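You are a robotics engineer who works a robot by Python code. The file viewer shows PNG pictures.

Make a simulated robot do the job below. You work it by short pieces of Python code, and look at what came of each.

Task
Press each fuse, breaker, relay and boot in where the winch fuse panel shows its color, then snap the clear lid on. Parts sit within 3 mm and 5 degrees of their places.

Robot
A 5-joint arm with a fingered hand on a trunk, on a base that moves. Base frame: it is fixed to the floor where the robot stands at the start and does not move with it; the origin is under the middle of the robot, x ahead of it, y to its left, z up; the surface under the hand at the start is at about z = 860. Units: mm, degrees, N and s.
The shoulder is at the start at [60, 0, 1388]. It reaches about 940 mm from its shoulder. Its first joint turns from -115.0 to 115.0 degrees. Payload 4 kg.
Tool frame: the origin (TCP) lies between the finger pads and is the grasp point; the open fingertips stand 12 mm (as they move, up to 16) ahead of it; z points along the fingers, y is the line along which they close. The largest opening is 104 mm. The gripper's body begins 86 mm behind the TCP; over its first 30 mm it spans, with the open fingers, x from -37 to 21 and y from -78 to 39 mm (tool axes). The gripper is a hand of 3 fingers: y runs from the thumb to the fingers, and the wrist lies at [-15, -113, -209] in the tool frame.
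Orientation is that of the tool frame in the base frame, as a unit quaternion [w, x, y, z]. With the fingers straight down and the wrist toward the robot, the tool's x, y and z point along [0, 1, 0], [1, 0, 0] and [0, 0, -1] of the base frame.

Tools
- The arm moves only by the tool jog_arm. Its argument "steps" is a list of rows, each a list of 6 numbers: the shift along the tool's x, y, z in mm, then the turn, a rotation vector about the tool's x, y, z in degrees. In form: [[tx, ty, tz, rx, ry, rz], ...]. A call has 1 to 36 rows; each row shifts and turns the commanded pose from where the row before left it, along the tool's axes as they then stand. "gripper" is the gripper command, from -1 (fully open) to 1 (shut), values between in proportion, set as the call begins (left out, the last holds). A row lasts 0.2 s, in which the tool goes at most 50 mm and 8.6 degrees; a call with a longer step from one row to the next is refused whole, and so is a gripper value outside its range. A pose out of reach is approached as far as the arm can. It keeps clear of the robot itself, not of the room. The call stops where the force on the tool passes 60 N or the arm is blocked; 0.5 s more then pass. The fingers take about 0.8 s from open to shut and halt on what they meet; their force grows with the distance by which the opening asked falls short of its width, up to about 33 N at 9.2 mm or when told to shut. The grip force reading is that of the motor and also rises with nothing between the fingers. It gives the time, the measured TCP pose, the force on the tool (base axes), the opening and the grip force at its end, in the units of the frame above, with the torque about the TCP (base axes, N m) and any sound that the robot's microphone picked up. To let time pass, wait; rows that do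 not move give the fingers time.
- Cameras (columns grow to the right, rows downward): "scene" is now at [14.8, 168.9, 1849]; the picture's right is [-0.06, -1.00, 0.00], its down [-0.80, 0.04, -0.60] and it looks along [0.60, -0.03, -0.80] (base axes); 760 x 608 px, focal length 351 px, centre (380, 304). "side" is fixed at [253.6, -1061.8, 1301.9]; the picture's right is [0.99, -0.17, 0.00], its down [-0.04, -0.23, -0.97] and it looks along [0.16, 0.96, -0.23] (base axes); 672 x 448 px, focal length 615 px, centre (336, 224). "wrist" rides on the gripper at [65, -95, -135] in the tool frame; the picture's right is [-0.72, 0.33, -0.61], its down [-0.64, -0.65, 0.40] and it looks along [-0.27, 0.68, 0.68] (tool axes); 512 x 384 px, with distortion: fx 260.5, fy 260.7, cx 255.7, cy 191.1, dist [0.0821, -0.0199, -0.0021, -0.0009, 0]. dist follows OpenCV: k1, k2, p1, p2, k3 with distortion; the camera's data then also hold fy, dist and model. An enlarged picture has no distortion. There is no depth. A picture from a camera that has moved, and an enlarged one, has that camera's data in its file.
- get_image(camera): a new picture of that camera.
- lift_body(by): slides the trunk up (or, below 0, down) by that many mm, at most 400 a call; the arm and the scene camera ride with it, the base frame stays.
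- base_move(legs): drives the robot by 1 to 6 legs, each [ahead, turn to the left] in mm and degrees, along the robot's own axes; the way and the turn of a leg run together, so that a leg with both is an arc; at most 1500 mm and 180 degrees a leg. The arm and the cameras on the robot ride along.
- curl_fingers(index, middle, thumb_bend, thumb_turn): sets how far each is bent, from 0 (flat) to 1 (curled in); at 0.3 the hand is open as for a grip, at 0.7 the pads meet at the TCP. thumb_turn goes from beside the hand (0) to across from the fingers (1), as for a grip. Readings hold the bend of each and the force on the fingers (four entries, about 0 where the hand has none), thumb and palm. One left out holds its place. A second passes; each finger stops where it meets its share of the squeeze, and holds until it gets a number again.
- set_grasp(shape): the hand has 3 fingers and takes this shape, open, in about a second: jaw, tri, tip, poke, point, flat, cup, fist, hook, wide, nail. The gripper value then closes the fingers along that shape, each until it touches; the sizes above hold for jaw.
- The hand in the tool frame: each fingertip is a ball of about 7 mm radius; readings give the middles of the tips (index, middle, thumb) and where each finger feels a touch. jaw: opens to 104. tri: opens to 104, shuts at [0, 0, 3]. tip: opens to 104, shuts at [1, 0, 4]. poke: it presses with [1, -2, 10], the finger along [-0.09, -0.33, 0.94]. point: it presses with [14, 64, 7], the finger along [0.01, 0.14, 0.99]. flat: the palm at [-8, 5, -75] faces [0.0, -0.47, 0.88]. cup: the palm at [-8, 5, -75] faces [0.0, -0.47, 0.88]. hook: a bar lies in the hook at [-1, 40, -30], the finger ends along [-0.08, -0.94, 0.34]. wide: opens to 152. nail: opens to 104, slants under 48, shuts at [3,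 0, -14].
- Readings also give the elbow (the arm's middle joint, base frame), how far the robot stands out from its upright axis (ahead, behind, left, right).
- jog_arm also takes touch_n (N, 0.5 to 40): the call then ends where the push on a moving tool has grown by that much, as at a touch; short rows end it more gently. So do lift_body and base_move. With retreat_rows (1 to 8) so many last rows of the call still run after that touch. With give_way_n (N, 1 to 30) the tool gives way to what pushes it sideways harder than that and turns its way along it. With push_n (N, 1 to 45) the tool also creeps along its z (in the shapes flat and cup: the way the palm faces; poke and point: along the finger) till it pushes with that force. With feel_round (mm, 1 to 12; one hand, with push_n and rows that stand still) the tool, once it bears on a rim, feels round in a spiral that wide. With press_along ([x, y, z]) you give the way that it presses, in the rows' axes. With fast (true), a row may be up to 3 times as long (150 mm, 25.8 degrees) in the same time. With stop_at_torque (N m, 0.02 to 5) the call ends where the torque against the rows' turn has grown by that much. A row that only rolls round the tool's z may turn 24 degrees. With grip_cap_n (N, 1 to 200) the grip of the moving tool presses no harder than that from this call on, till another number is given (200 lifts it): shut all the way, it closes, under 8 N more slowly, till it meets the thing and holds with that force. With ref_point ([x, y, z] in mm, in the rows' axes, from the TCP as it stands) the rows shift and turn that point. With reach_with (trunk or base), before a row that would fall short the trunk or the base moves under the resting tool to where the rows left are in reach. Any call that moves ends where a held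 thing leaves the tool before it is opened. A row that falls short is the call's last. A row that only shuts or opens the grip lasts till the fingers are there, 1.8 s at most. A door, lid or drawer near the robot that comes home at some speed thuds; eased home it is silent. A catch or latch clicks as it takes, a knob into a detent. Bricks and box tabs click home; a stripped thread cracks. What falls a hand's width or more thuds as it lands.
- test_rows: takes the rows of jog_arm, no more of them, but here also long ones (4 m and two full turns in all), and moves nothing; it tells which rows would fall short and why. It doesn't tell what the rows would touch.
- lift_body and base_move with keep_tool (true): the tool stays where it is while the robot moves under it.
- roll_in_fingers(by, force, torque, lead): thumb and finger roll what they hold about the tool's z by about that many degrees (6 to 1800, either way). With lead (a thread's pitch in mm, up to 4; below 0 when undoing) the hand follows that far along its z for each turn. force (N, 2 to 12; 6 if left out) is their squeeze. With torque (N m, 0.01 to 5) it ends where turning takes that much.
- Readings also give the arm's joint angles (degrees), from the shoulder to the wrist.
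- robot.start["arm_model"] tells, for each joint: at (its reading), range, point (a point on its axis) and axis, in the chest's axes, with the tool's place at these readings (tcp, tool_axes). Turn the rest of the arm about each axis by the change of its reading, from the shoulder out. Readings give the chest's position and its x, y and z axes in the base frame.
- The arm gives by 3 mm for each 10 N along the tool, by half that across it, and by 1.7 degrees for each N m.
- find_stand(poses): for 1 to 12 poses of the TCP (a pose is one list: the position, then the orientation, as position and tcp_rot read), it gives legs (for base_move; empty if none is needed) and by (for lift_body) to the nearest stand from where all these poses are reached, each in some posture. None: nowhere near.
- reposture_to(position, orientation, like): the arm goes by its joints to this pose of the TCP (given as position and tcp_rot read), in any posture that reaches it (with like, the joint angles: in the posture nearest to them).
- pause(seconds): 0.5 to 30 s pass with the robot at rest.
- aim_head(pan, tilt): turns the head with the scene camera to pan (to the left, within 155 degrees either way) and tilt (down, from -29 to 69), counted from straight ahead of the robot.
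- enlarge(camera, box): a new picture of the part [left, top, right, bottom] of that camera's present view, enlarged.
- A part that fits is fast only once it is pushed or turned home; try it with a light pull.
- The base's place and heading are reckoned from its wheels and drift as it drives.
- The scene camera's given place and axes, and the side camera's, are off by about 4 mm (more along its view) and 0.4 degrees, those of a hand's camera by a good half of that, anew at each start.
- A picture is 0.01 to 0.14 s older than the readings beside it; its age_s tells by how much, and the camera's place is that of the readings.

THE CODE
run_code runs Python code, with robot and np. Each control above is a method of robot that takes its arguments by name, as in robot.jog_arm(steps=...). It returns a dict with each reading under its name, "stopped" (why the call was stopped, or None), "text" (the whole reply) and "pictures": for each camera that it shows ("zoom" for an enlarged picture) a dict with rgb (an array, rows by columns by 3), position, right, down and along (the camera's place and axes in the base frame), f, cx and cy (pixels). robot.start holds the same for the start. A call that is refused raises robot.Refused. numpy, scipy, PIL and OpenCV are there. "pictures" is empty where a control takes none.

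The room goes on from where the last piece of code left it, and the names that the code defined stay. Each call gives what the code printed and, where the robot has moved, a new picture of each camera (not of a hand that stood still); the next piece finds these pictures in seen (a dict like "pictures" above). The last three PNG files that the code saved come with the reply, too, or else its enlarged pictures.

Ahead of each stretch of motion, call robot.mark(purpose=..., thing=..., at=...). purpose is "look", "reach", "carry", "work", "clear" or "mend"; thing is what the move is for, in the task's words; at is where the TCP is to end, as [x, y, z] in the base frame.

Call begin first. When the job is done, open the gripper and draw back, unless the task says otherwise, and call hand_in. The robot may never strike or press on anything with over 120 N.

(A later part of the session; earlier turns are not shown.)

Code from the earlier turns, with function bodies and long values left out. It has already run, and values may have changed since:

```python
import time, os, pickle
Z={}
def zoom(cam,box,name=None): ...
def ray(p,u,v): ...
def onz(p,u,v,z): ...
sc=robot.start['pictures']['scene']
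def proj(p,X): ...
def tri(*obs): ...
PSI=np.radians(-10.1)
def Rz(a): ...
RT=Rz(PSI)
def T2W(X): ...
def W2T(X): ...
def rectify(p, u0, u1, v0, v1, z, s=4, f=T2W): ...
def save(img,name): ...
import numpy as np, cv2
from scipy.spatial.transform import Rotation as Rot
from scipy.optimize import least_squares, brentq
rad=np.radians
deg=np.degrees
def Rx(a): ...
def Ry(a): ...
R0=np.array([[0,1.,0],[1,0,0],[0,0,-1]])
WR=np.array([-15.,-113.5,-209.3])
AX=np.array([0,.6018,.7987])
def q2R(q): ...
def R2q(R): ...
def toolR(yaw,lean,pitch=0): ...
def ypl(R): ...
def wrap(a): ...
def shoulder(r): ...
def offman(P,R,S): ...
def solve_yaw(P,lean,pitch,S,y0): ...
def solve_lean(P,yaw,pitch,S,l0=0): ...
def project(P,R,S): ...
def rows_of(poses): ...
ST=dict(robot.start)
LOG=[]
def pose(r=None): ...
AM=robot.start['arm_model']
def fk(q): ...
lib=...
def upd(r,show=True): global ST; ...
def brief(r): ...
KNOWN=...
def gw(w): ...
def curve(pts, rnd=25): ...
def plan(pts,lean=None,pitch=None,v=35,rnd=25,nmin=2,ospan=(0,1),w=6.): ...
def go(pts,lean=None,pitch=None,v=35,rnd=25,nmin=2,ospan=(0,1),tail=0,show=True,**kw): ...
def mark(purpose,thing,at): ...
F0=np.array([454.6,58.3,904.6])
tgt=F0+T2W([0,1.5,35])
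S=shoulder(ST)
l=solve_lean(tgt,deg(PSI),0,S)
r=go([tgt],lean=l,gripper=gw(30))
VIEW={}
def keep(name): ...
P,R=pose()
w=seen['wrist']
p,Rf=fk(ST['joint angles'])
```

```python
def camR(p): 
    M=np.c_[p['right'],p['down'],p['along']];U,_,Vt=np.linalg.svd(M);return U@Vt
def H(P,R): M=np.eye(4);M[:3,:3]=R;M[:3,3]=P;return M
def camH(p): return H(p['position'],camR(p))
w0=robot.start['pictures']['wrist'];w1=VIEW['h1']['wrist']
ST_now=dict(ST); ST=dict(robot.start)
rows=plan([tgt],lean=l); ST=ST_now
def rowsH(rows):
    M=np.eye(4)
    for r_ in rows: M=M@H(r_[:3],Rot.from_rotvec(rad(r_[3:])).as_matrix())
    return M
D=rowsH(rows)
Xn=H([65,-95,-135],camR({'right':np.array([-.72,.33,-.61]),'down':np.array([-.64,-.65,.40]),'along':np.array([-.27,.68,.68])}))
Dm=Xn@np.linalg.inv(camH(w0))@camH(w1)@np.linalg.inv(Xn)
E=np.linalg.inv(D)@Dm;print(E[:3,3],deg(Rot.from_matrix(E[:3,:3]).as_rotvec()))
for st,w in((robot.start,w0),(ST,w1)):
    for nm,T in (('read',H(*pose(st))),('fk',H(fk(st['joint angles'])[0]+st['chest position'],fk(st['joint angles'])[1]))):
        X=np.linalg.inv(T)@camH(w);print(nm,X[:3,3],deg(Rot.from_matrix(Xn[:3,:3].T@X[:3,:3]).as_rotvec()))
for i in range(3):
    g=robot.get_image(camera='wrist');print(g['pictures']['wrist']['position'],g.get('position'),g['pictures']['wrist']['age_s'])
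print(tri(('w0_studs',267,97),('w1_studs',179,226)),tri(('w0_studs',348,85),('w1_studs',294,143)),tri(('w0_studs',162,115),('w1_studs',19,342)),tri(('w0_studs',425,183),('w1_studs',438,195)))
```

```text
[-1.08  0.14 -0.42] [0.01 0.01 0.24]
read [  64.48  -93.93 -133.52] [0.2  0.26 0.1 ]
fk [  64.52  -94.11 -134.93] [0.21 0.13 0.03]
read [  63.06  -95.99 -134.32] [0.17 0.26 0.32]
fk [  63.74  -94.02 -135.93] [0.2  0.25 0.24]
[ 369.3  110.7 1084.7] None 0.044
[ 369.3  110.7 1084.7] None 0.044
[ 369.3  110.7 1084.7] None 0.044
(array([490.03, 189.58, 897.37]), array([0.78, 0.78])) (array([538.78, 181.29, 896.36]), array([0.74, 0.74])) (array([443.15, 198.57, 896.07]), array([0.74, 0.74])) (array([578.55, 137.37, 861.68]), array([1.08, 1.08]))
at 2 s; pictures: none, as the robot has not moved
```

```python
lib=r'''
from scipy.ndimage import map_coordinates, gaussian_filter1d
def withH(p,M):
    q=dict(p);q['position']=M[:3,3].copy();q['right']=M[:3,0].copy();q['down']=M[:3,1].copy();q['along']=M[:3,2].copy();return q
def dH(x): return H(x[:3],Rot.from_rotvec(rad(x[3:6])).as_matrix())
def logH(M): return np.r_[M[:3,3],deg(Rot.from_matrix(M[:3,:3]).as_rotvec())]
inv=np.linalg.inv
def tf(M,X): return np.atleast_2d(X)@M[:3,:3].T+M[:3,3]
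def box(M,lo,hi,name='',skip=(),r=0.): return dict(M=M,lo=np.array(lo,float),hi=np.array(hi,float),name=name,skip=skip,r=r)
I4=np.eye(4)
EDG=[(a,b,c,sb,sc) for a,b,c in((0,1,2),(1,0,2),(2,0,1)) for sb in(0,1) for sc in(0,1)]
def edge_pts(B,e,ts,cam=None):
    a,b,c,sb,sc=e; X=np.zeros((len(ts),3)); X[:,a]=B['lo'][a]+ts*(B['hi'][a]-B['lo'][a])
    X[:,b]=(B['lo'],B['hi'])[sb][b]; X[:,c]=(B['lo'],B['hi'])[sc][c]
    if B['r'] and cam is not None:   # rounded edge: silhouette point or middle of the fillet
        o=tf(inv(B['M']),cam)[0]; d=(o-X.mean(0))[[b,c]]; s=np.array([2*sb-1,2*sc-1.]); r=B['r']
        if (d*s>0).all(): n=s/np.sqrt(2)
        else:
            n=np.array([-d[1],d[0]])/np.linalg.norm(d); n=n*np.sign(n@s)
        X[:,[b,c]]+=-r*s+r*n
    return tf(B['M'],X)
def edge_vis(B,e,cam):
    a,b,c,sb,sc=e; o=tf(inv(B['M']),cam)[0]
    vb=o[b]>B['hi'][b] if sb else o[b]<B['lo'][b]; vc=o[c]>B['hi'][c] if sc else o[c]<B['lo'][c]
    return int(vb)+int(vc)
def occluded(X,cam,boxes,own=None,grow=0.):
    occ=np.zeros(len(X),bool)
    for B in boxes:
        if B is own: continue
        Mi=inv(B['M']);o=tf(Mi,cam)[0];d=tf(Mi,X)-o;L=np.linalg.norm(d,axis=1);d=d/L[:,None]+1e-12
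        t0=(B['lo']-grow-o)/d;t1=(B['hi']+grow-o)/d
        tn=np.minimum(t0,t1).max(1);tx=np.maximum(t0,t1).min(1)
        occ|=(tn<tx)&(tn<L-1.5-3*grow)&(tx>0)
    return occ
def samples(p,boxes,use=None,step=2.,margin=1.5,mask=None,sil=False):
    out=[];cam=np.array(p['position']);h,w=p['rgb'].shape[:2]
    for i,B in enumerate(boxes):
        if use and not use(B['name']): continue
        for j,e in enumerate(EDG):
            if j in B['skip']: continue
            nv=edge_vis(B,e,cam)
            if nv==0 or (sil and nv==2): continue
            L=B['hi'][e[0]]-B['lo'][e[0]]
            if L<2*margin+.5: continue
            n=int(np.clip((L-2*margin)/step,2,40));ts=np.linspace(margin/L,1-margin/L,n)
            X=edge_pts(B,e,ts,cam);q=proj(p,X)
            ok=(q[:,0]>4)&(q[:,0]<w-4)&(q[:,1]>4)&(q[:,1]<h-4)&((X-cam)@np.array(p['along'])>20)
            if not ok.any(): continue
            ok&=~occluded(X,cam,boxes,B,.3)
            if mask is not None: ok&=~mask(X)
            if ok.any(): out.append((i,j,ts[ok],nv))
    return out
def search(p,X,Xd,k,minc=4.,sig=1.):
    # nearest strong colour edge along the normal; returns points, normals, ok
    q=proj(p,X);t=proj(p,X+Xd*.1)-q;t/=np.linalg.norm(t,axis=1)[:,None]+1e-12;n=np.c_[-t[:,1],t[:,0]]
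    s=np.arange(-k-2,k+2.01,.5);a=np.array([-2,-1,0,1,2.])
    G=q[:,None,None,:]+s[None,:,None,None]*n[:,None,None,:]+a[None,None,:,None]*t[:,None,None,:]-.5
    img=p['rgb'];pr=np.stack([map_coordinates(img[...,c].astype(np.float32),[G[...,1],G[...,0]],order=1,mode='nearest').mean(2) for c in range(3)],-1)
    g=np.linalg.norm(gaussian_filter1d(pr,2*sig,axis=1,order=1,mode='nearest'),axis=2)*2
    pk=np.zeros_like(g,bool);pk[:,1:-1]=(g[:,1:-1]>=g[:,:-2])&(g[:,1:-1]>g[:,2:]);pk&=np.abs(s)[None]<=k
    sc=np.where(pk,np.minimum(g,25)*np.exp(-.5*(s/(.7*k))**2)[None],0);i=np.clip(sc.argmax(1),1,len(s)-2);r=np.arange(len(q))
    den=g[r,i-1]-2*g[r,i]+g[r,i+1];off=np.where(den<-1e-6,.5*(g[r,i-1]-g[r,i+1])/np.minimum(den,-1e-6),0)
    d=s[i]+.5*np.clip(off,-1,1)
    return q+d[:,None]*n,n,(sc.max(1)>0)&(g[r,i]>minc)
def match(p,boxes,kmm,**kw):
    out=[];cam=np.array(p['position'])
    for i,j,ts,nv in samples(p,boxes,**kw):
        B=boxes[i];X=edge_pts(B,EDG[j],ts,cam);pxmm=p['f']/np.mean((X-cam)@np.array(p['along']))
        q,n,ok=search(p,X,B['M'][:3,EDG[j][0]],max(1.5,kmm*pxmm),minc=2.5)
        if ok.any(): out.append((i,j,ts[ok],q[ok],n[ok],pxmm))
    return out
def eres(p,boxes,ms):
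    cam=np.array(p['position'])
    if not ms: return np.zeros(0)
    X=np.concatenate([edge_pts(boxes[i],EDG[j],ts,cam) for i,j,ts,q,n,s in ms])
    q=np.concatenate([m[3] for m in ms]);n=np.concatenate([m[4] for m in ms]);s=np.concatenate([np.full(len(m[2]),m[5]) for m in ms])
    return ((proj(p,X)-q)*n).sum(1)/s
def overlay(p,boxes,scale=2,pts=None,circ=None,mask=None,use=None,col=(255,0,255)):
    im=cv2.resize(p['rgb'],None,fx=scale,fy=scale,interpolation=cv2.INTER_CUBIC);cam=np.array(p['position'])
    for i,j,ts,nv in samples(p,boxes,step=1.,margin=.3,mask=mask,use=use):
        for q in proj(p,edge_pts(boxes[i],EDG[j],ts,cam)): cv2.circle(im,(int(round((q[0]*scale-.5)*16)),int(round((q[1]*scale-.5)*16))),14,col,-1,cv2.LINE_AA,4)
    if pts is not None:
        for q in proj(p,pts): cv2.drawMarker(im,(int(round(q[0]*scale-.5)),int(round(q[1]*scale-.5))),(0,255,255),cv2.MARKER_CROSS,9,1)
    if circ is not None:
        for c,r in circ:
            d=c-cam;d/=np.linalg.norm(d);e1=np.cross(d,[0,0,1.]);e1/=np.linalg.norm(e1);e2=np.cross(d,e1);a=np.linspace(0,2*np.pi,40)
            for q in proj(p,c+r*(np.outer(np.cos(a),e1)+np.outer(np.sin(a),e2))): cv2.circle(im,(int(q[0]*scale),int(q[1]*scale)),1,(255,255,0),-1)
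    return im
'''
exec(lib); open('lib3.py','w').write(lib)
WT=H([0,0,0],RT)   # table -> odometry
def inT(p): return withH(p,inv(WT)@camH(p))
G=dict(pz=893.,fu=75.,fv=116.,bu=80.,bv=121.,bz=886.,plu0=351.,plu1=547.,plv0=236.,plv1=577.,plz=862.,
       su0=380.,su1=516.,sv0=252.,sv1=287.,sz=882.,
       tu0=343.,tu1=673.,tv1=174.,tv0=-66.,tz=867.,tyaw=0.,
       r0=372.5,r1=437.3,r2=502.3,rv0=-48.,rv1=166.,rw=9.,rg=1.2,rz=882.5,
       fl=14.6,ft=4.45,fh=21.6,bh=31.,bt=4.6)
for i in range(3):
    for j in range(4): G[f'v{i}{j}']=137.2-52*j; G[f'u{i}{j}']=0.
PU,PV=449.,429.8
RACK=[['y','r','g','y'],['g','b','o','r'],['w','o','w','b']]
PRESENT={(i,j) for i in range(3) for j in range(4)}
def scene_boxes(G):
    B=[]
    B.append(box(I4,[PU-G['fu'],PV-G['fv'],G['bz']],[PU+G['fu'],PV+G['fv'],G['pz']],'face'))
    B.append(box(I4,[PU-G['bu'],PV-G['bv'],G['plz']],[PU+G['bu'],PV+G['bv'],G['bz']],'body',r=.5))
    B.append(box(I4,[G['plu0'],G['plv0'],G['plz']-3],[G['plu1'],G['plv1'],G['plz']],'plate',r=.5))
    B.append(box(I4,[G['su0'],G['sv0'],G['plz']],[G['su1'],G['sv1'],G['sz']],'studblock',r=.5))
    c=np.array([500,60,0.]);M=H(c,Rz(rad(G['tyaw'])))@H(-c,np.eye(3))
    B.append(box(M,[G['tu0'],G['tv0'],G['plz']-3],[G['tu1'],G['tv1'],G['tz']],'tray'))
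    for i in range(3):
        u=G[f'r{i}']
        B.append(box(M,[u-G['rw'],G['rv0'],G['tz']],[u-G['rg'],G['rv1'],G['rz']],f'rack{i}a',r=.5))
        B.append(box(M,[u+G['rg'],G['rv0'],G['tz']],[u+G['rw'],G['rv1'],G['rz']],f'rack{i}b',r=.5))
        for j in range(4):
            if (i,j) not in PRESENT: continue
            w_=RACK[i][j]=='w';t=G['bt'] if w_ else G['ft']
            B.append(box(M@H([u+G[f'u{i}{j}'],G[f'v{i}{j}'],G['rz']],np.eye(3)),[-t,-G['fl'],0],[t,G['fl'],G['bh'] if w_ else G['fh']],f'fuse{i}{j}',r=.8))
    return B
zoom('scene',[385,375,470,425],'sc_tray1')
Bx=scene_boxes(G)
save(overlay(inT(Z['side_fuse0']),Bx),'o1.png');save(overlay(inT(Z['sc_tray0']),Bx),'o2.png');save(overlay(inT(Z['side_panel0']),Bx),'o3.png')
```

```text
at 2 s; pictures: o1.png, o2.png, o3.png
```

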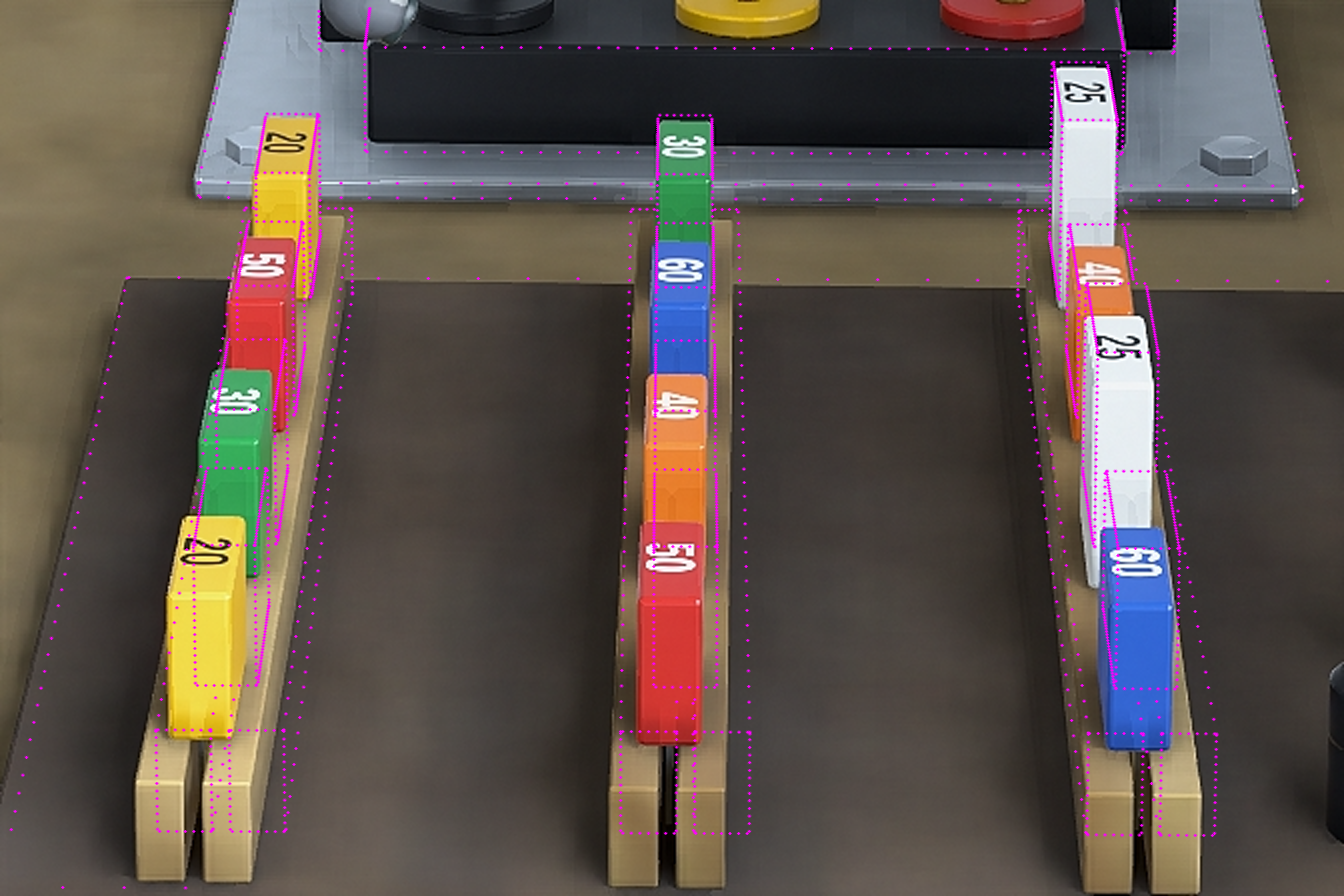

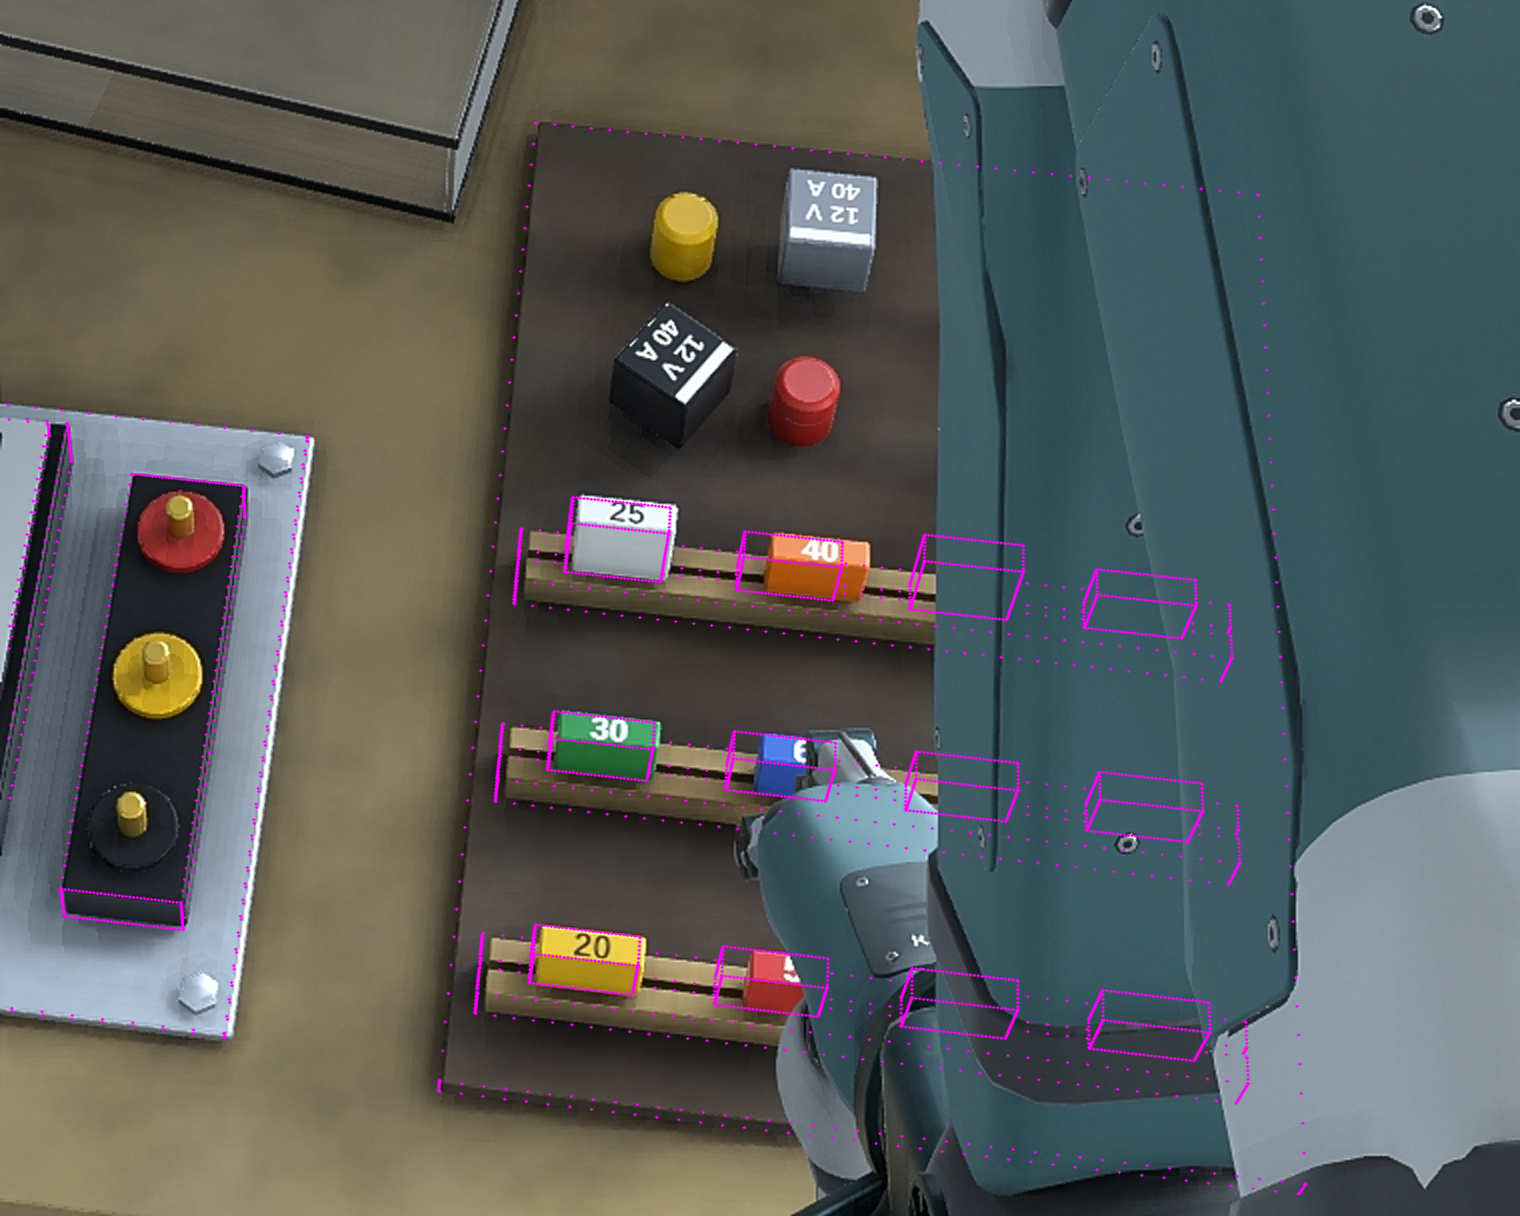

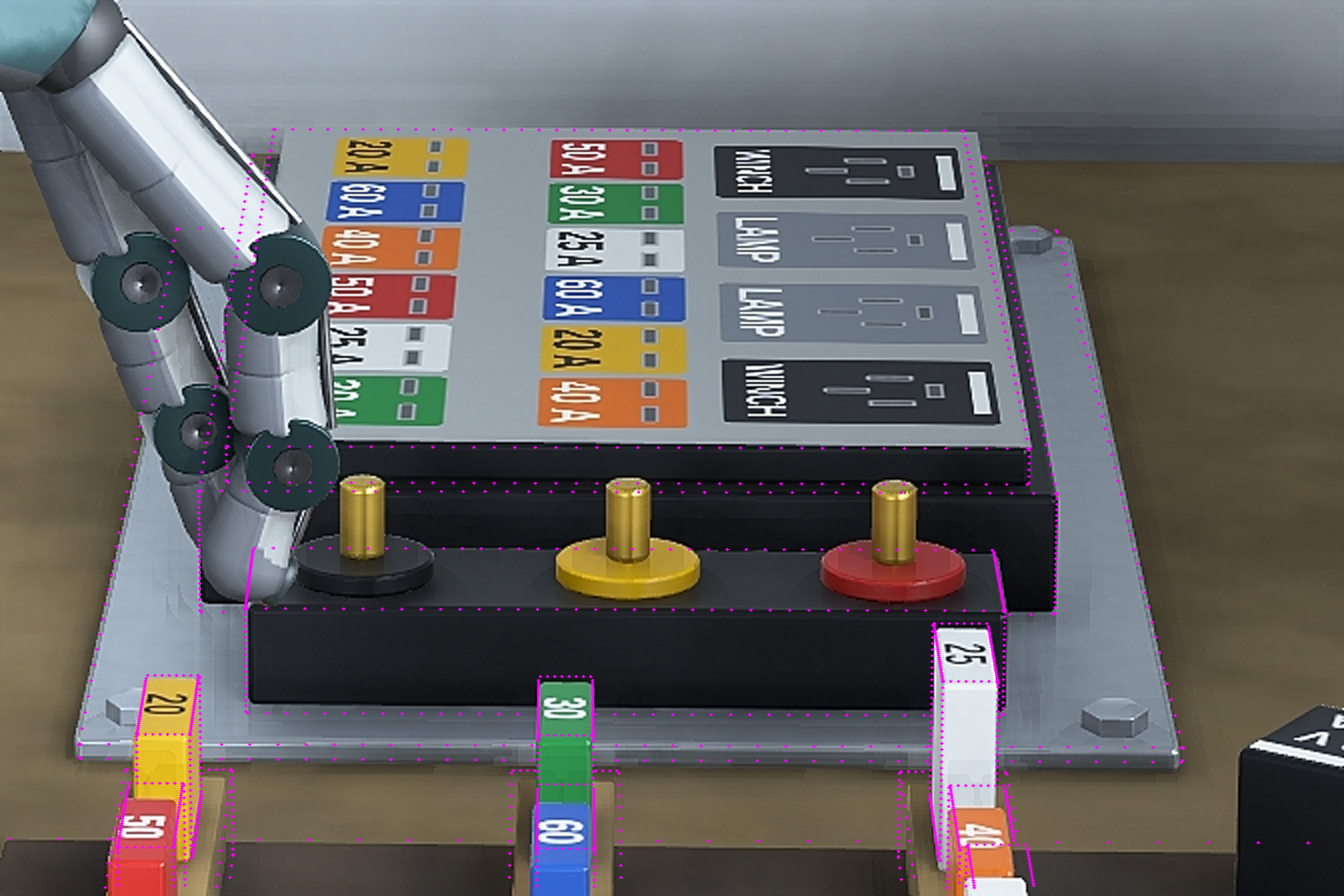

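```python
zoom('wrist',[110,235,310,384],'w1_b');zoom('wrist',[255,255,425,384],'w1_c');zoom('wrist',[0,180,200,330],'w1_d');zoom('wrist',[150,100,320,228],'w1_e')
zoom('side',[270,290,382,365],'side_t1');zoom('side',[380,290,492,365],'side_t2')
from matplotlib.path import Path as MPath
```

```text
Traceback (most recent call last):
  File "code12", line 4, in <module>
    from matplotlib.path import Path as MPath
ModuleNotFoundError: No module named 'matplotlib'
at 2 s; pictures: 036_zoom.png, 037_zoom.png, 038_zoom.png
```

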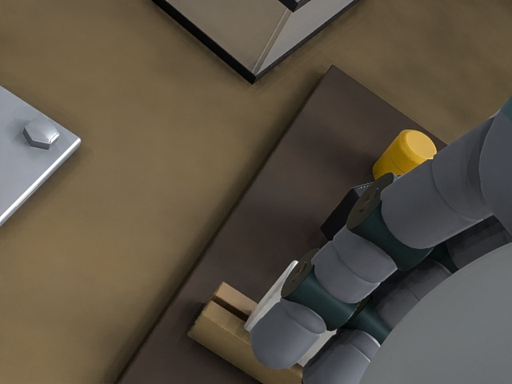

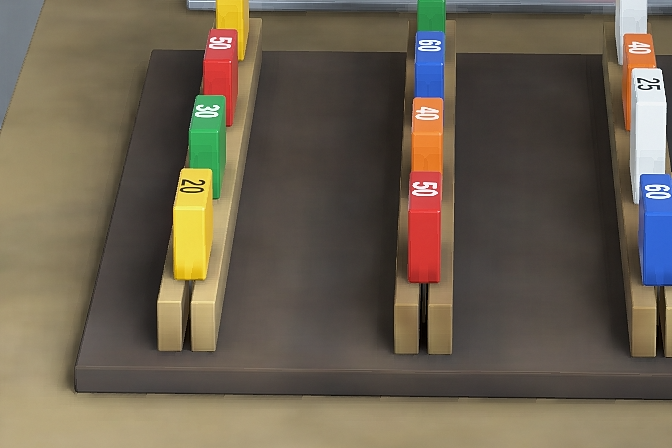

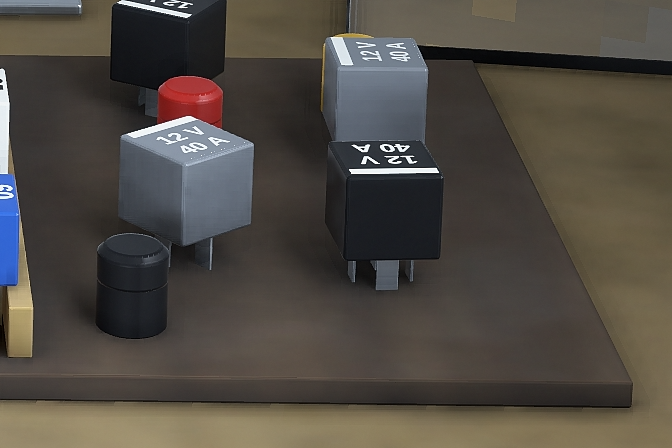

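```python
def polymask(base,poly):
    m=np.zeros(base['rgb'].shape[:2],np.uint8);cv2.fillPoly(m,[np.array(poly,np.int32)],1)
    def f(X,M=None):
        q=proj(withH(base,M) if M is not None else base,X).astype(int);q[:,0]=np.clip(q[:,0],0,m.shape[1]-1);q[:,1]=np.clip(q[:,1],0,m.shape[0]-1)
        return m[q[:,1],q[:,0]]>0
    return f
HAND30=[(210,268),(216,250),(250,245),(252,232),(230,215),(238,190),(270,158),(325,120),(400,122),(512,150),(512,384),(455,384),(425,340),(350,258),(325,280),(272,304),(240,294),(215,282)]
HAND104=[(178,335),(200,295),(250,245),(275,205),(248,180),(285,148),(325,120),(400,122),(512,150),(512,384),(455,384),(425,340),(350,258),(325,280),(272,308),(240,335),(195,355)]
side0=robot.start['pictures']['side']
CAMS={'scene':dict(base=sc,ims=['sc_panel6','sc_panel6b','sc_tray0','sc_rel6'],mask=polymask(sc,[(440,230),(440,375),(420,378),(408,440),(580,480),(520,230)]),sig=[4,4,6,.4,.4,.4]),
      'side':dict(base=side0,ims=['side_fuse0','side_panel0','side_t1','side_t2'],mask=polymask(side0,[(285,220),(308,220),(325,250),(325,282),(308,282),(296,250)]),sig=[4,4,6,.4,.4,.4]),
      'w0':dict(base=w0,ims=['w0_studs','w0_fuses','w0_rel'],mask=polymask(w0,HAND104)),
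      'w1':dict(base=w1,ims=['w1_a','w1_studs','w1_b','w1_c','w1_d','w1_e'],mask=polymask(w1,HAND30))}
IM2CAM={k:c for c,v in CAMS.items() for k in v['ims']}
IM2CAM['side_h1']='side'; IM2CAM['side_rel0']='side'
CH0={c:inv(WT)@camH(v['base']) for c,v in CAMS.items()}
# tool pose at hover (true), start pose follows from the commanded rows
Tw1_0=inv(WT)@H([455.6,59.7,938.9],toolR(-10.13,11.65,.13))
PT=[[('sc_panel0',640,505),('side_panel0',38,377),('w0_studs',85,306)],
 [('sc_panel0',684,185),('side_panel0',590,378),('w0_studs',425,183),('w1_studs',438,195)],
 [('sc_panel0',125,126),('side_panel0',538,119)],
 [('sc_panel0',586,380),('side_panel0',181,241),('w0_studs',162,115),('w1_studs',19,342)],
 [('sc_panel0',599,299),('side_panel0',313,242),('w0_studs',267,97),('w1_studs',179,226)],
 [('sc_panel0',612,221),('side_panel0',446,243),('w0_studs',348,85),('w1_studs',294,143)],
 [('sc_panel0',543,177),('side_panel0',514,222),('w1_studs',234,46)],
 [('sc_panel0',147,136),('side_panel0',490,66)],
 [('sc_tray0',297,472),('side_fuse0',144,73),('w0_fuses',184,146)],
 [('sc_tray0',305,364),('side_fuse0',342,74),('w0_fuses',285,65)],
 [('sc_tray0',270,62),('side_rel0',443,151),('w0_rel',273,26),('w1_e',332,65)],
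 [('sc_tray0',222,543),('side_fuse0',63,140),('w0_fuses',0,150)],
 [('sc_lid0',537,477),('side0',434,234),('w1_e',252,83)]]
IM2CAM.update({'sc_panel0':'scene','sc_lid0':'scene','side0':'side'})
tips0=np.array(robot.start['fingertips']);tips1=np.array(VIEW['h1']['st']['fingertips'])
TIPOBS=[('w1_a',1,0,286,158),('w1_a',1,1,348,204),('side_h1',1,1,393,361),('side_h1',1,2,258,337),('side_panel0',0,1,126,276),('w0_fuses',0,0,368,161),('w0_fuses',0,1,407,196)]
def unpack(x):
    C={'scene':CH0['scene']@dH(x[0:6]),'side':CH0['side']@dH(x[6:12])}
    X=Xn@dH(x[12:18]);T1=Tw1_0@dH(x[18:24]);T0=T1@inv(D)@dH(x[24:30])
    C['w0']=T0@X;C['w1']=T1@X
    return C,X,T0,T1
def cam_prior(x):
    C,X,T0,T1=unpack(x)
    return np.r_[x[0:6]/[4,4,6,.4,.4,.4],x[6:12]/[4,4,6,.4,.4,.4],x[18:24]/[.7,.7,.7,.1,.1,.1],x[24:30]/[.3,.3,.3,.05,.05,.05],
      logH(inv(CH0['w0'])@C['w0'])/[2.5,2.5,3,.3,.3,.3],logH(inv(CH0['w1'])@C['w1'])/[2.5,2.5,3,.3,.3,.3]]
def tipres(x):
    C,X,T0,T1=unpack(x);o=[]
    for k,s,i,u,v in TIPOBS:
        p=withH(Z[k],C[IM2CAM[k]]);Pt=tf((T0,T1)[s],(tips0,tips1)[s][i]);o+=list((proj(p,Pt)[0]-[u,v])/p['f']*np.linalg.norm(Pt-p['position'])/.5)
    return np.array(o)
def ptres(x):
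    C,X,T0,T1=unpack(x);o=[]
    for obs in PT:
        ob=[(withH(Z[k],C[IM2CAM[k]]),u,v) for k,u,v in obs];Xp,_=tri(*ob)
        for p,u,v in ob: o+=list((proj(p,Xp)[0]-[u,v])/p['f']*np.linalg.norm(Xp-p['position'])/.5)
    return np.array(o)
s=least_squares(lambda x:np.r_[ptres(x),tipres(x),cam_prior(x)],np.zeros(30),loss='soft_l1');xc=s.x
print(xc.reshape(-1,6));print(ptres(xc)*.5);print(tipres(xc)*.5)
C,X,T0,T1=unpack(xc)
for obs in PT: print(tri(*[(withH(Z[k],C[IM2CAM[k]]),u,v) for k,u,v in obs])[0])
```

```text
[[ 1.    1.    6.32 -0.23  0.02  0.27]
 [ 0.96 -2.35 13.02 -0.1  -0.25 -0.24]
 [ 3.05  3.11 -1.99 -0.01  0.14  0.23]
 [ 0.24  0.18  0.18 -0.04  0.    0.01]
 [ 0.07 -0.12  0.08  0.   -0.01 -0.03]]
[-0.5   0.22  0.3  -0.43  0.46  0.85 -0.24  0.02  0.01 -0.19 -0.1   0.43  0.23 -0.11  0.01 -0.34 -0.28  0.17 -0.01  0.5   0.15  0.14  0.51 -0.25 -0.31 -0.09
  0.07  0.33  0.17 -0.05 -0.03  0.01  0.01 -0.22 -0.05  0.67  0.28  0.08  0.07 -0.46  0.29 -0.1   0.02  0.33  0.17 -0.01  0.03 -0.24  0.01 -0.23 -0.19  0.11
  0.37 -0.71 -0.28  0.   -0.57  0.06 -0.1  -0.3  -0.15 -0.01 -0.04  0.21  0.25 -0.45 -0.23  0.07 -0.26 -0.34  0.01  0.34  0.43 -2.35 -0.11 -0.35 -2.14  1.52
 -0.04  0.64  0.45 -0.22  0.08 -0.14]
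[ 0.38 -0.62  0.89  0.2  -0.04 -0.18  0.02 -0.17 -0.26  1.59 -0.28 -0.12 -0.12  0.37]
[347.47 233.84 862.47]
[540.74 232.64 863.87]
[543.45 570.77 862.34]
[396.54 267.7  901.48]
[443.75 267.44 901.75]
[491.33 267.06 901.73]
[518.03 310.47 896.3 ]
[520.5  543.26 893.67]
[369.16 134.9  905.63]
[433.09 135.17 905.74]
[665.66 170.9  867.91]
[339.8  172.32 868.95]
[628.64 196.53 861.3 ]
at 2 s; pictures: none, as the robot has not moved
```

```python
G.update(dict(pu=445.,pv=428.,pyaw=0.,pz=895.,bz=888.,plz=863.,plu=98.,plv0=-194.,plv1=145.,su=68.,sv0=-178.,sv1=-143.,sz=884.,
   tu0=339.5,tu1=667.,tv1=171.5,tv0=-87.,tz=868.5,tyaw=-.5,r0=368.5,r1=432.7,r2=497.,rv0=-72.,rv1=161.5,rw=8.,rg=1.2,rz=884.,
   lu0=-21.5,lu1=7.,lv=16.,row1=-42.,row2=4.,ru0=18.,ru1=70.,rv=21.,tabz=860.))
for i in range(3):
    for j in range(4): G[f'v{i}{j}']=135-60*j
FV=[90,54,18,-18,-54,-90]; RV=[81,27,-27,-81]
def panelM(G): return H([G['pu'],G['pv'],0],Rz(rad(G['pyaw'])))
def trayM(G): c=np.array([500,45,0.]);return H(c,Rz(rad(G['tyaw'])))@H(-c,np.eye(3))
FLAT=(0,2,4,6,8,9,10,11)
def panel_boxes(G):
    B=[];M=panelM(G)
    B.append(box(M,[-G['fu'],-G['fv'],G['bz']],[G['fu'],G['fv'],G['pz']],'face'))
    B.append(box(M,[-G['bu'],-G['bv'],G['plz']],[G['bu'],G['bv'],G['bz']],'body',r=.5))
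    B.append(box(M,[-G['plu'],G['plv0'],G['tabz']],[G['plu'],G['plv1'],G['plz']],'plate',r=.5))
    B.append(box(M,[-G['su'],G['sv0'],G['plz']],[G['su'],G['sv1'],G['sz']],'studblock',r=.5))
    for r_ in('row1','row2'):
        for v in FV: B.append(box(M,[G[r_]+G['lu0'],v-G['lv'],G['pz']-.01],[G[r_]+G['lu1'],v+G['lv'],G['pz']],'label',skip=FLAT))
    for v in RV: B.append(box(M,[G['ru0'],v-G['rv'],G['pz']-.01],[G['ru1'],v+G['rv'],G['pz']],'label',skip=FLAT))
    return B
def fuseM(G,i,j): return trayM(G)@H([G[f'r{i}']+G[f'u{i}{j}'],G[f'v{i}{j}'],G['rz']],np.eye(3))
def fuse_box(M,white,name):
    t=G_['bt'] if white else G_['ft'];return box(M,[-t,-G_['fl'],0],[t,G_['fl'],G_['bh'] if white else G_['fh']],name,r=.8)
def tray_boxes(G):
    global G_;G_=G
    M=trayM(G);B=[box(M,[G['tu0'],G['tv0'],G['tabz']],[G['tu1'],G['tv1'],G['tz']],'tray')]
    for i in range(3):
        u=G[f'r{i}']
        B.append(box(M,[u-G['rw'],G['rv0'],G['tz']],[u-G['rg'],G['rv1'],G['rz']],f'rack{i}a',r=.5))
        B.append(box(M,[u+G['rg'],G['rv0'],G['tz']],[u+G['rw'],G['rv1'],G['rz']],f'rack{i}b',r=.5))
        for j in range(4):
            if (i,j) in PRESENT: B.append(fuse_box(fuseM(G,i,j),RACK[i][j]=='w',f'fuse{i}{j}'))
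    return B
def scene_boxes(G): return panel_boxes(G)+tray_boxes(G)
keys=[k for k in G if k not in('row2',)]
def runBA(kmms,xc,G):
    for kmm in kmms:
        C,X,T0,T1=unpack(xc);Bx=scene_boxes(G);MS=[]
        for c,v in CAMS.items():
            for k in v['ims']:
                p=withH(Z[k],C[c]);MS.append((c,k,match(p,Bx,kmm,step=5.,mask=lambda X_:v['mask'](X_,C[c]))))
        g0=np.array([G[k] for k in keys]);sg=np.array([.3 if k[0]=='u' else 3 for k in keys]);gp=np.array([0 if k[0]=='u' else G[k] for k in keys])
        def f(x):
            C,X,T0,T1=unpack(x[:30]);Gx=dict(G);Gx.update(zip(keys,x[30:]));Bx=scene_boxes(Gx)
            e=np.concatenate([eres(withH(Z[k],C[c]),Bx,ms) for c,k,ms in MS])
            sc_=kmm*.2;e=np.sign(e)*sc_*np.sqrt(np.log1p((e/sc_)**2))
            f.e=e
            return np.r_[e/.6,tipres(x[:30])*.7,cam_prior(x[:30]),(x[30:]-gp)/sg]
        s=least_squares(f,np.r_[xc,g0],max_nfev=4,diff_step=None,x_scale=1.);xc=s.x[:30];G=dict(G);G.update(zip(keys,s.x[30:]))
        print(kmm,len(f.e),np.median(np.abs(f.e)))
    return xc,G
t0=time.time();xc,G=runBA([3,2],xc,G);print(time.time()-t0)
print(xc.reshape(-1,6));print({k:round(float(v),2) for k,v in G.items()})
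C,X,T0,T1=unpack(xc);Bx=scene_boxes(G)
save(overlay(withH(Z['side_fuse0'],C['side']),Bx),'o1.png');save(overlay(withH(Z['w1_c'],C['w1']),Bx),'o2.png');save(overlay(withH(Z['w1_studs'],C['w1']),Bx),'o3.png')
```

```text
3 7527 0.1561535318951236
2 7360 0.11683970605409369
118.10478258132935
[[-0.24 -0.3   1.12 -0.21  0.06  0.25]
 [ 0.34  1.48  1.    0.1  -0.23 -0.31]
 [ 3.17  2.1  -3.08 -0.16  0.13  0.12]
 [ 0.37  0.29  0.33 -0.05  0.04 -0.  ]
 [ 0.13 -0.21  0.15 -0.02 -0.06 -0.07]]
{'pz': 895.28, 'fu': 74.98, 'fv': 115.85, 'bu': 79.49, 'bv': 120.39, 'bz': 887.9, 'plu0': 351.0, 'plu1': 547.0, 'plv0': -193.48, 'plv1': 147.91, 'plz': 863.47, 'su0': 380.0, 'su1': 516.0, 'sv0': -177.09, 'sv1': -142.47, 'sz': 883.5, 'tu0': 338.43, 'tu1': 667.39, 'tv1': 172.37, 'tv0': -92.2, 'tz': 867.42, 'tyaw': -0.32, 'r0': 367.89, 'r1': 432.87, 'r2': 497.8, 'rv0': -77.02, 'rv1': 162.88, 'rw': 7.97, 'rg': 1.21, 'rz': 882.52, 'fl': 14.46, 'ft': 4.48, 'fh': 22.08, 'bh': 32.06, 'bt': 4.47, 'v00': 134.85, 'u00': 0.03, 'v01': 77.17, 'u01': 0.01, 'v02': 15.47, 'u02': 0.05, 'v03': -47.1, 'u03': 0.12, 'v10': 134.98, 'u10': 0.05, 'v11': 77.0, 'u11': 0.05, 'v12': 15.86, 'u12': 0.03, 'v13': -47.15, 'u13': 0.01, 'v20': 134.83, 'u20': -0.01, 'v21': 76.68, 'u21': 0.01, 'v22': 17.69, 'u22': -0.08, 'v23': -47.12, 'u23': -0.2, 'pu': 445.11, 'pv': 428.25, 'pyaw': -0.32, 'plu': 97.92, 'su': 67.49, 'lu0': -21.12, 'lu1': 6.99, 'lv': 16.04, 'row1': -42.0, 'row2': 4.0, 'ru0': 17.88, 'ru1': 70.04, 'rv': 21.04, 'tabz': 860.17}
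at 2 s; pictures: o1.png, o2.png, o3.png
```

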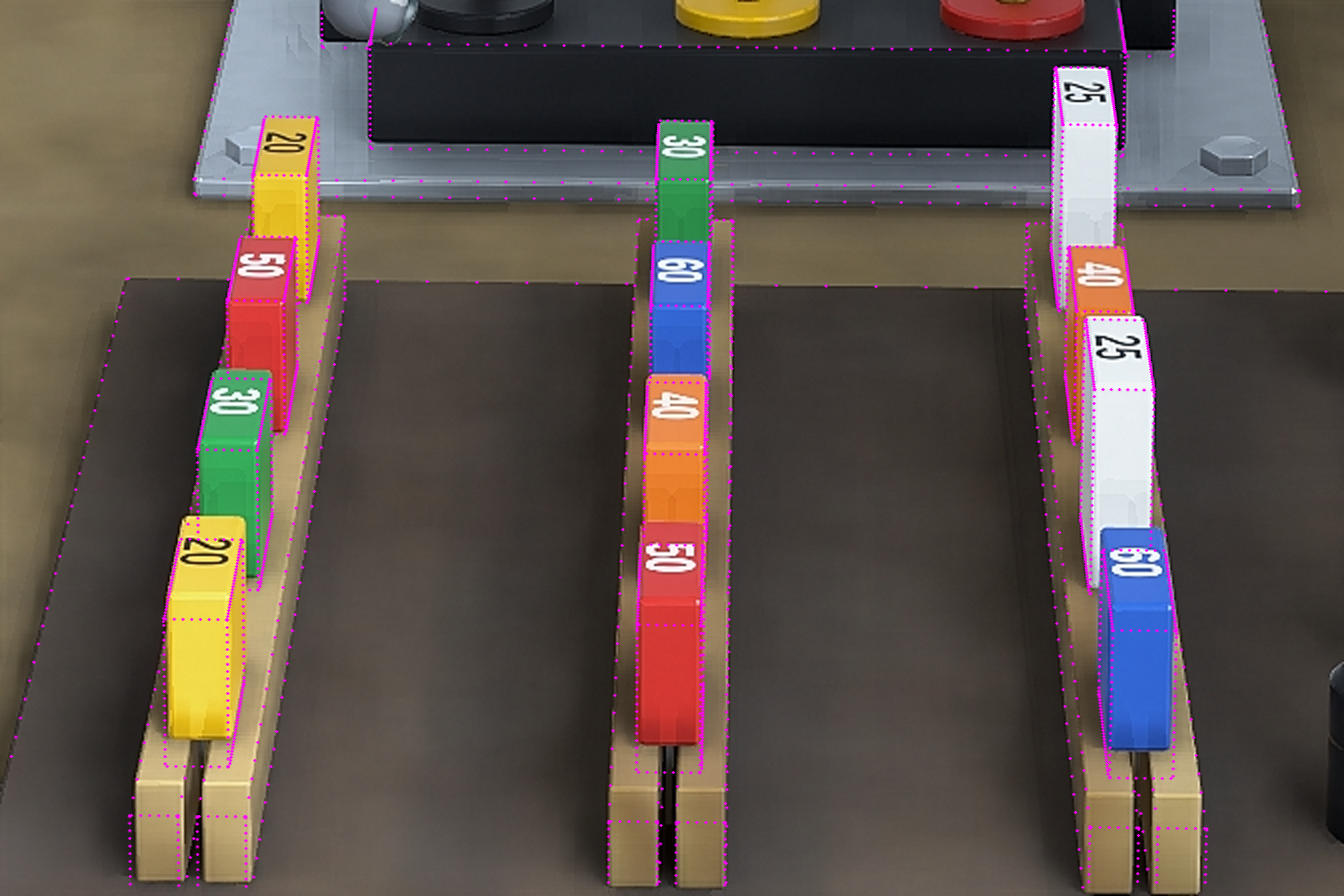

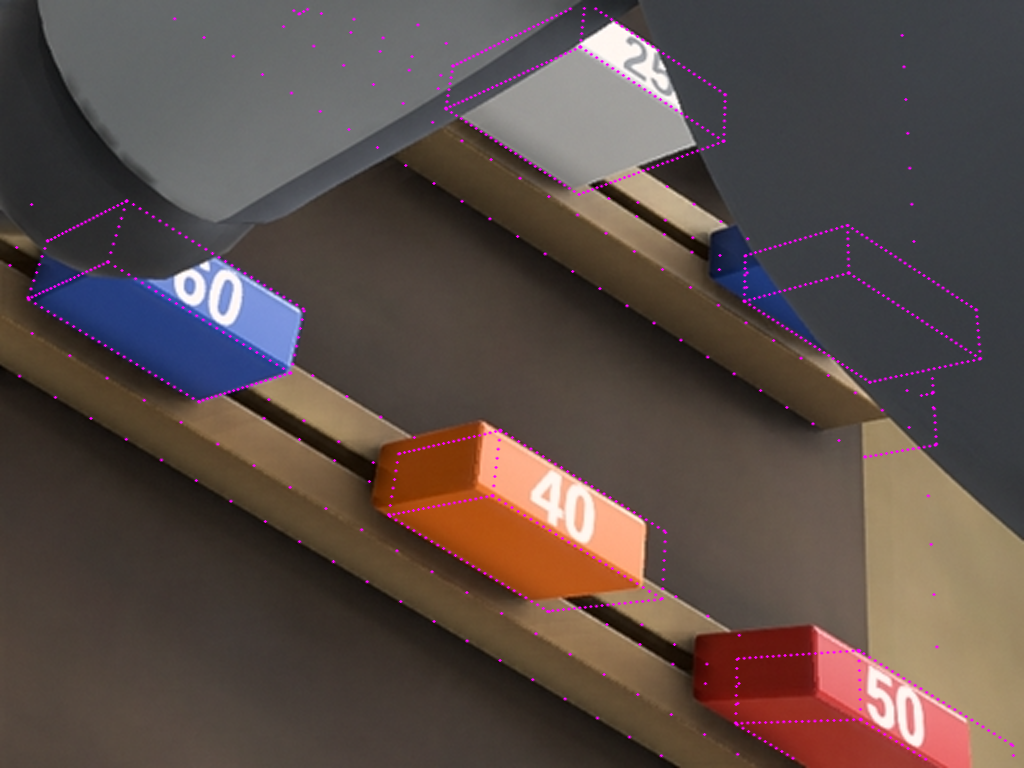

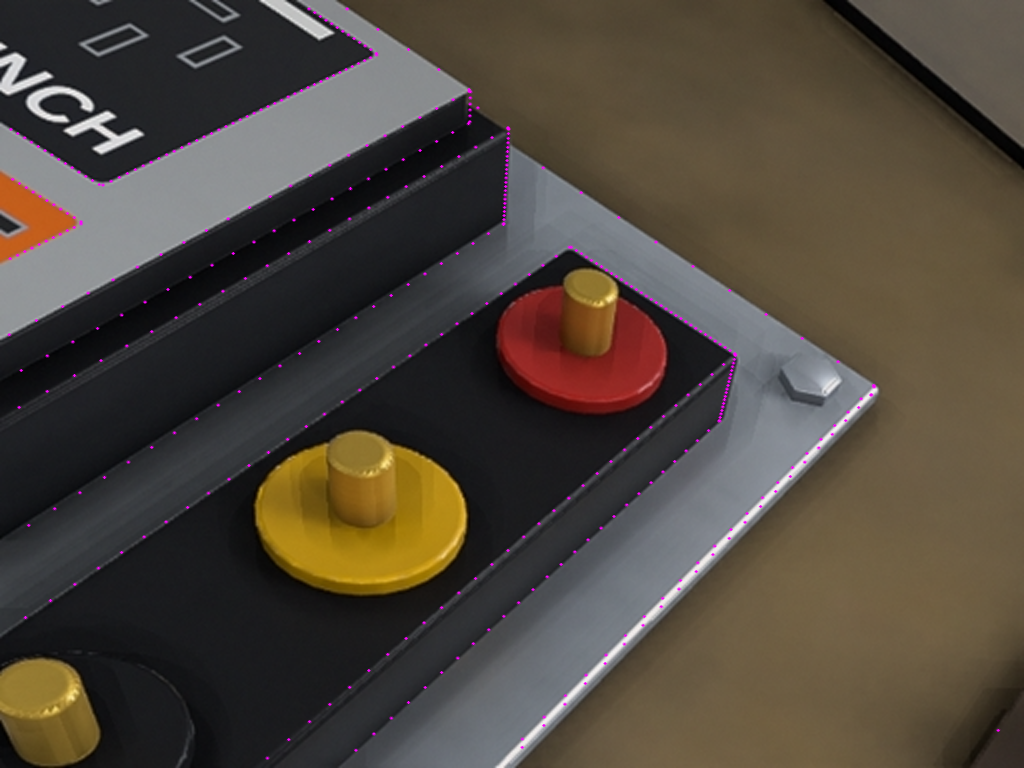

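```python
for i in range(3):
    for j in range(4): G[f'v{i}{j}']=134.9-58*j; G[f'u{i}{j}']=0.
G.update(rv0=-67.,tv0=-76.5,fl=14.5,ft=4.5,bt=4.5,fh=22.,bh=32.,fu=75.,fv=116.,lv=16.,rv=21.,lu0=-21.,lu1=7.,ru0=18.,ru1=70.,rw=8.,plz=864.,tz=868.,rz=882.6)
keys=['pz','bu','bv','bz','plv0','plv1','plz','sv0','sv1','sz','tu0','tu1','tv1','tv0','tz','tyaw','r0','r1','r2','rv0','rv1','rz','pu','pv','pyaw','plu','su','tabz']+[f'v{i}{j}' for i in range(3) for j in range(4)]
t0=time.time();xc,G=runBA([2,1],xc,G);print(time.time()-t0)
print(xc.reshape(-1,6));print({k:round(float(G[k]),2) for k in keys})
C,X,T0,T1=unpack(xc);Bx=scene_boxes(G);print(tipres(xc)*.5)
print(T1[:3,3],ypl(T1[:3,:3]),X[:3,3])
save(overlay(withH(Z['side_h1'],C['side']),Bx,circ=[(c_,7) for c_ in tf(T1,tips1)]),'o1.png');save(overlay(withH(Z['w1_c'],C['w1']),Bx),'o2.png');save(overlay(withH(Z['w1_a'],C['w1']),Bx,circ=[(c_,7) for c_ in tf(T1,tips1)]),'o3.png')
```

```text
2 7568 0.11139815163967387
1 7376 0.08906988776824049
87.26721692085266
[[ 0.27  1.14  0.97 -0.13  0.04  0.29]
 [ 0.6   2.94 -0.64  0.17 -0.25 -0.29]
 [ 3.25  2.21 -3.31 -0.12  0.1   0.15]
 [ 0.38  0.33  0.35 -0.06  0.03  0.  ]
 [ 0.09 -0.33  0.14 -0.01 -0.02 -0.04]]
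{'pz': 895.81, 'bu': 79.41, 'bv': 120.45, 'bz': 888.85, 'plv0': -193.36, 'plv1': 146.99, 'plz': 864.28, 'sv0': -176.72, 'sv1': -142.3, 'sz': 883.66, 'tu0': 338.4, 'tu1': 667.52, 'tv1': 172.37, 'tv0': -78.32, 'tz': 867.47, 'tyaw': -0.33, 'r0': 367.81, 'r1': 432.85, 'r2': 497.87, 'rv0': -67.64, 'rv1': 162.95, 'rz': 882.49, 'pu': 445.03, 'pv': 428.12, 'pyaw': -0.34, 'plu': 97.92, 'su': 67.47, 'tabz': 860.26, 'v00': 134.91, 'v01': 77.17, 'v02': 18.99, 'v03': -39.21, 'v10': 135.02, 'v11': 77.12, 'v12': 18.82, 'v13': -39.52, 'v20': 134.84, 'v21': 76.67, 'v22': 18.99, 'v23': -39.36}
[ 0.36 -0.21  0.77  0.56 -0.14 -0.85  0.41 -0.73  0.3   0.72 -0.34  0.44 -0.26  0.87]
[438.4  139.12 938.64] (np.float64(-0.04547185506704813), np.float64(11.679721368668822), np.float64(0.06704930335890424)) [  62.13  -97.63 -138.36]
at 2 s; pictures: o1.png, o2.png, o3.png
```

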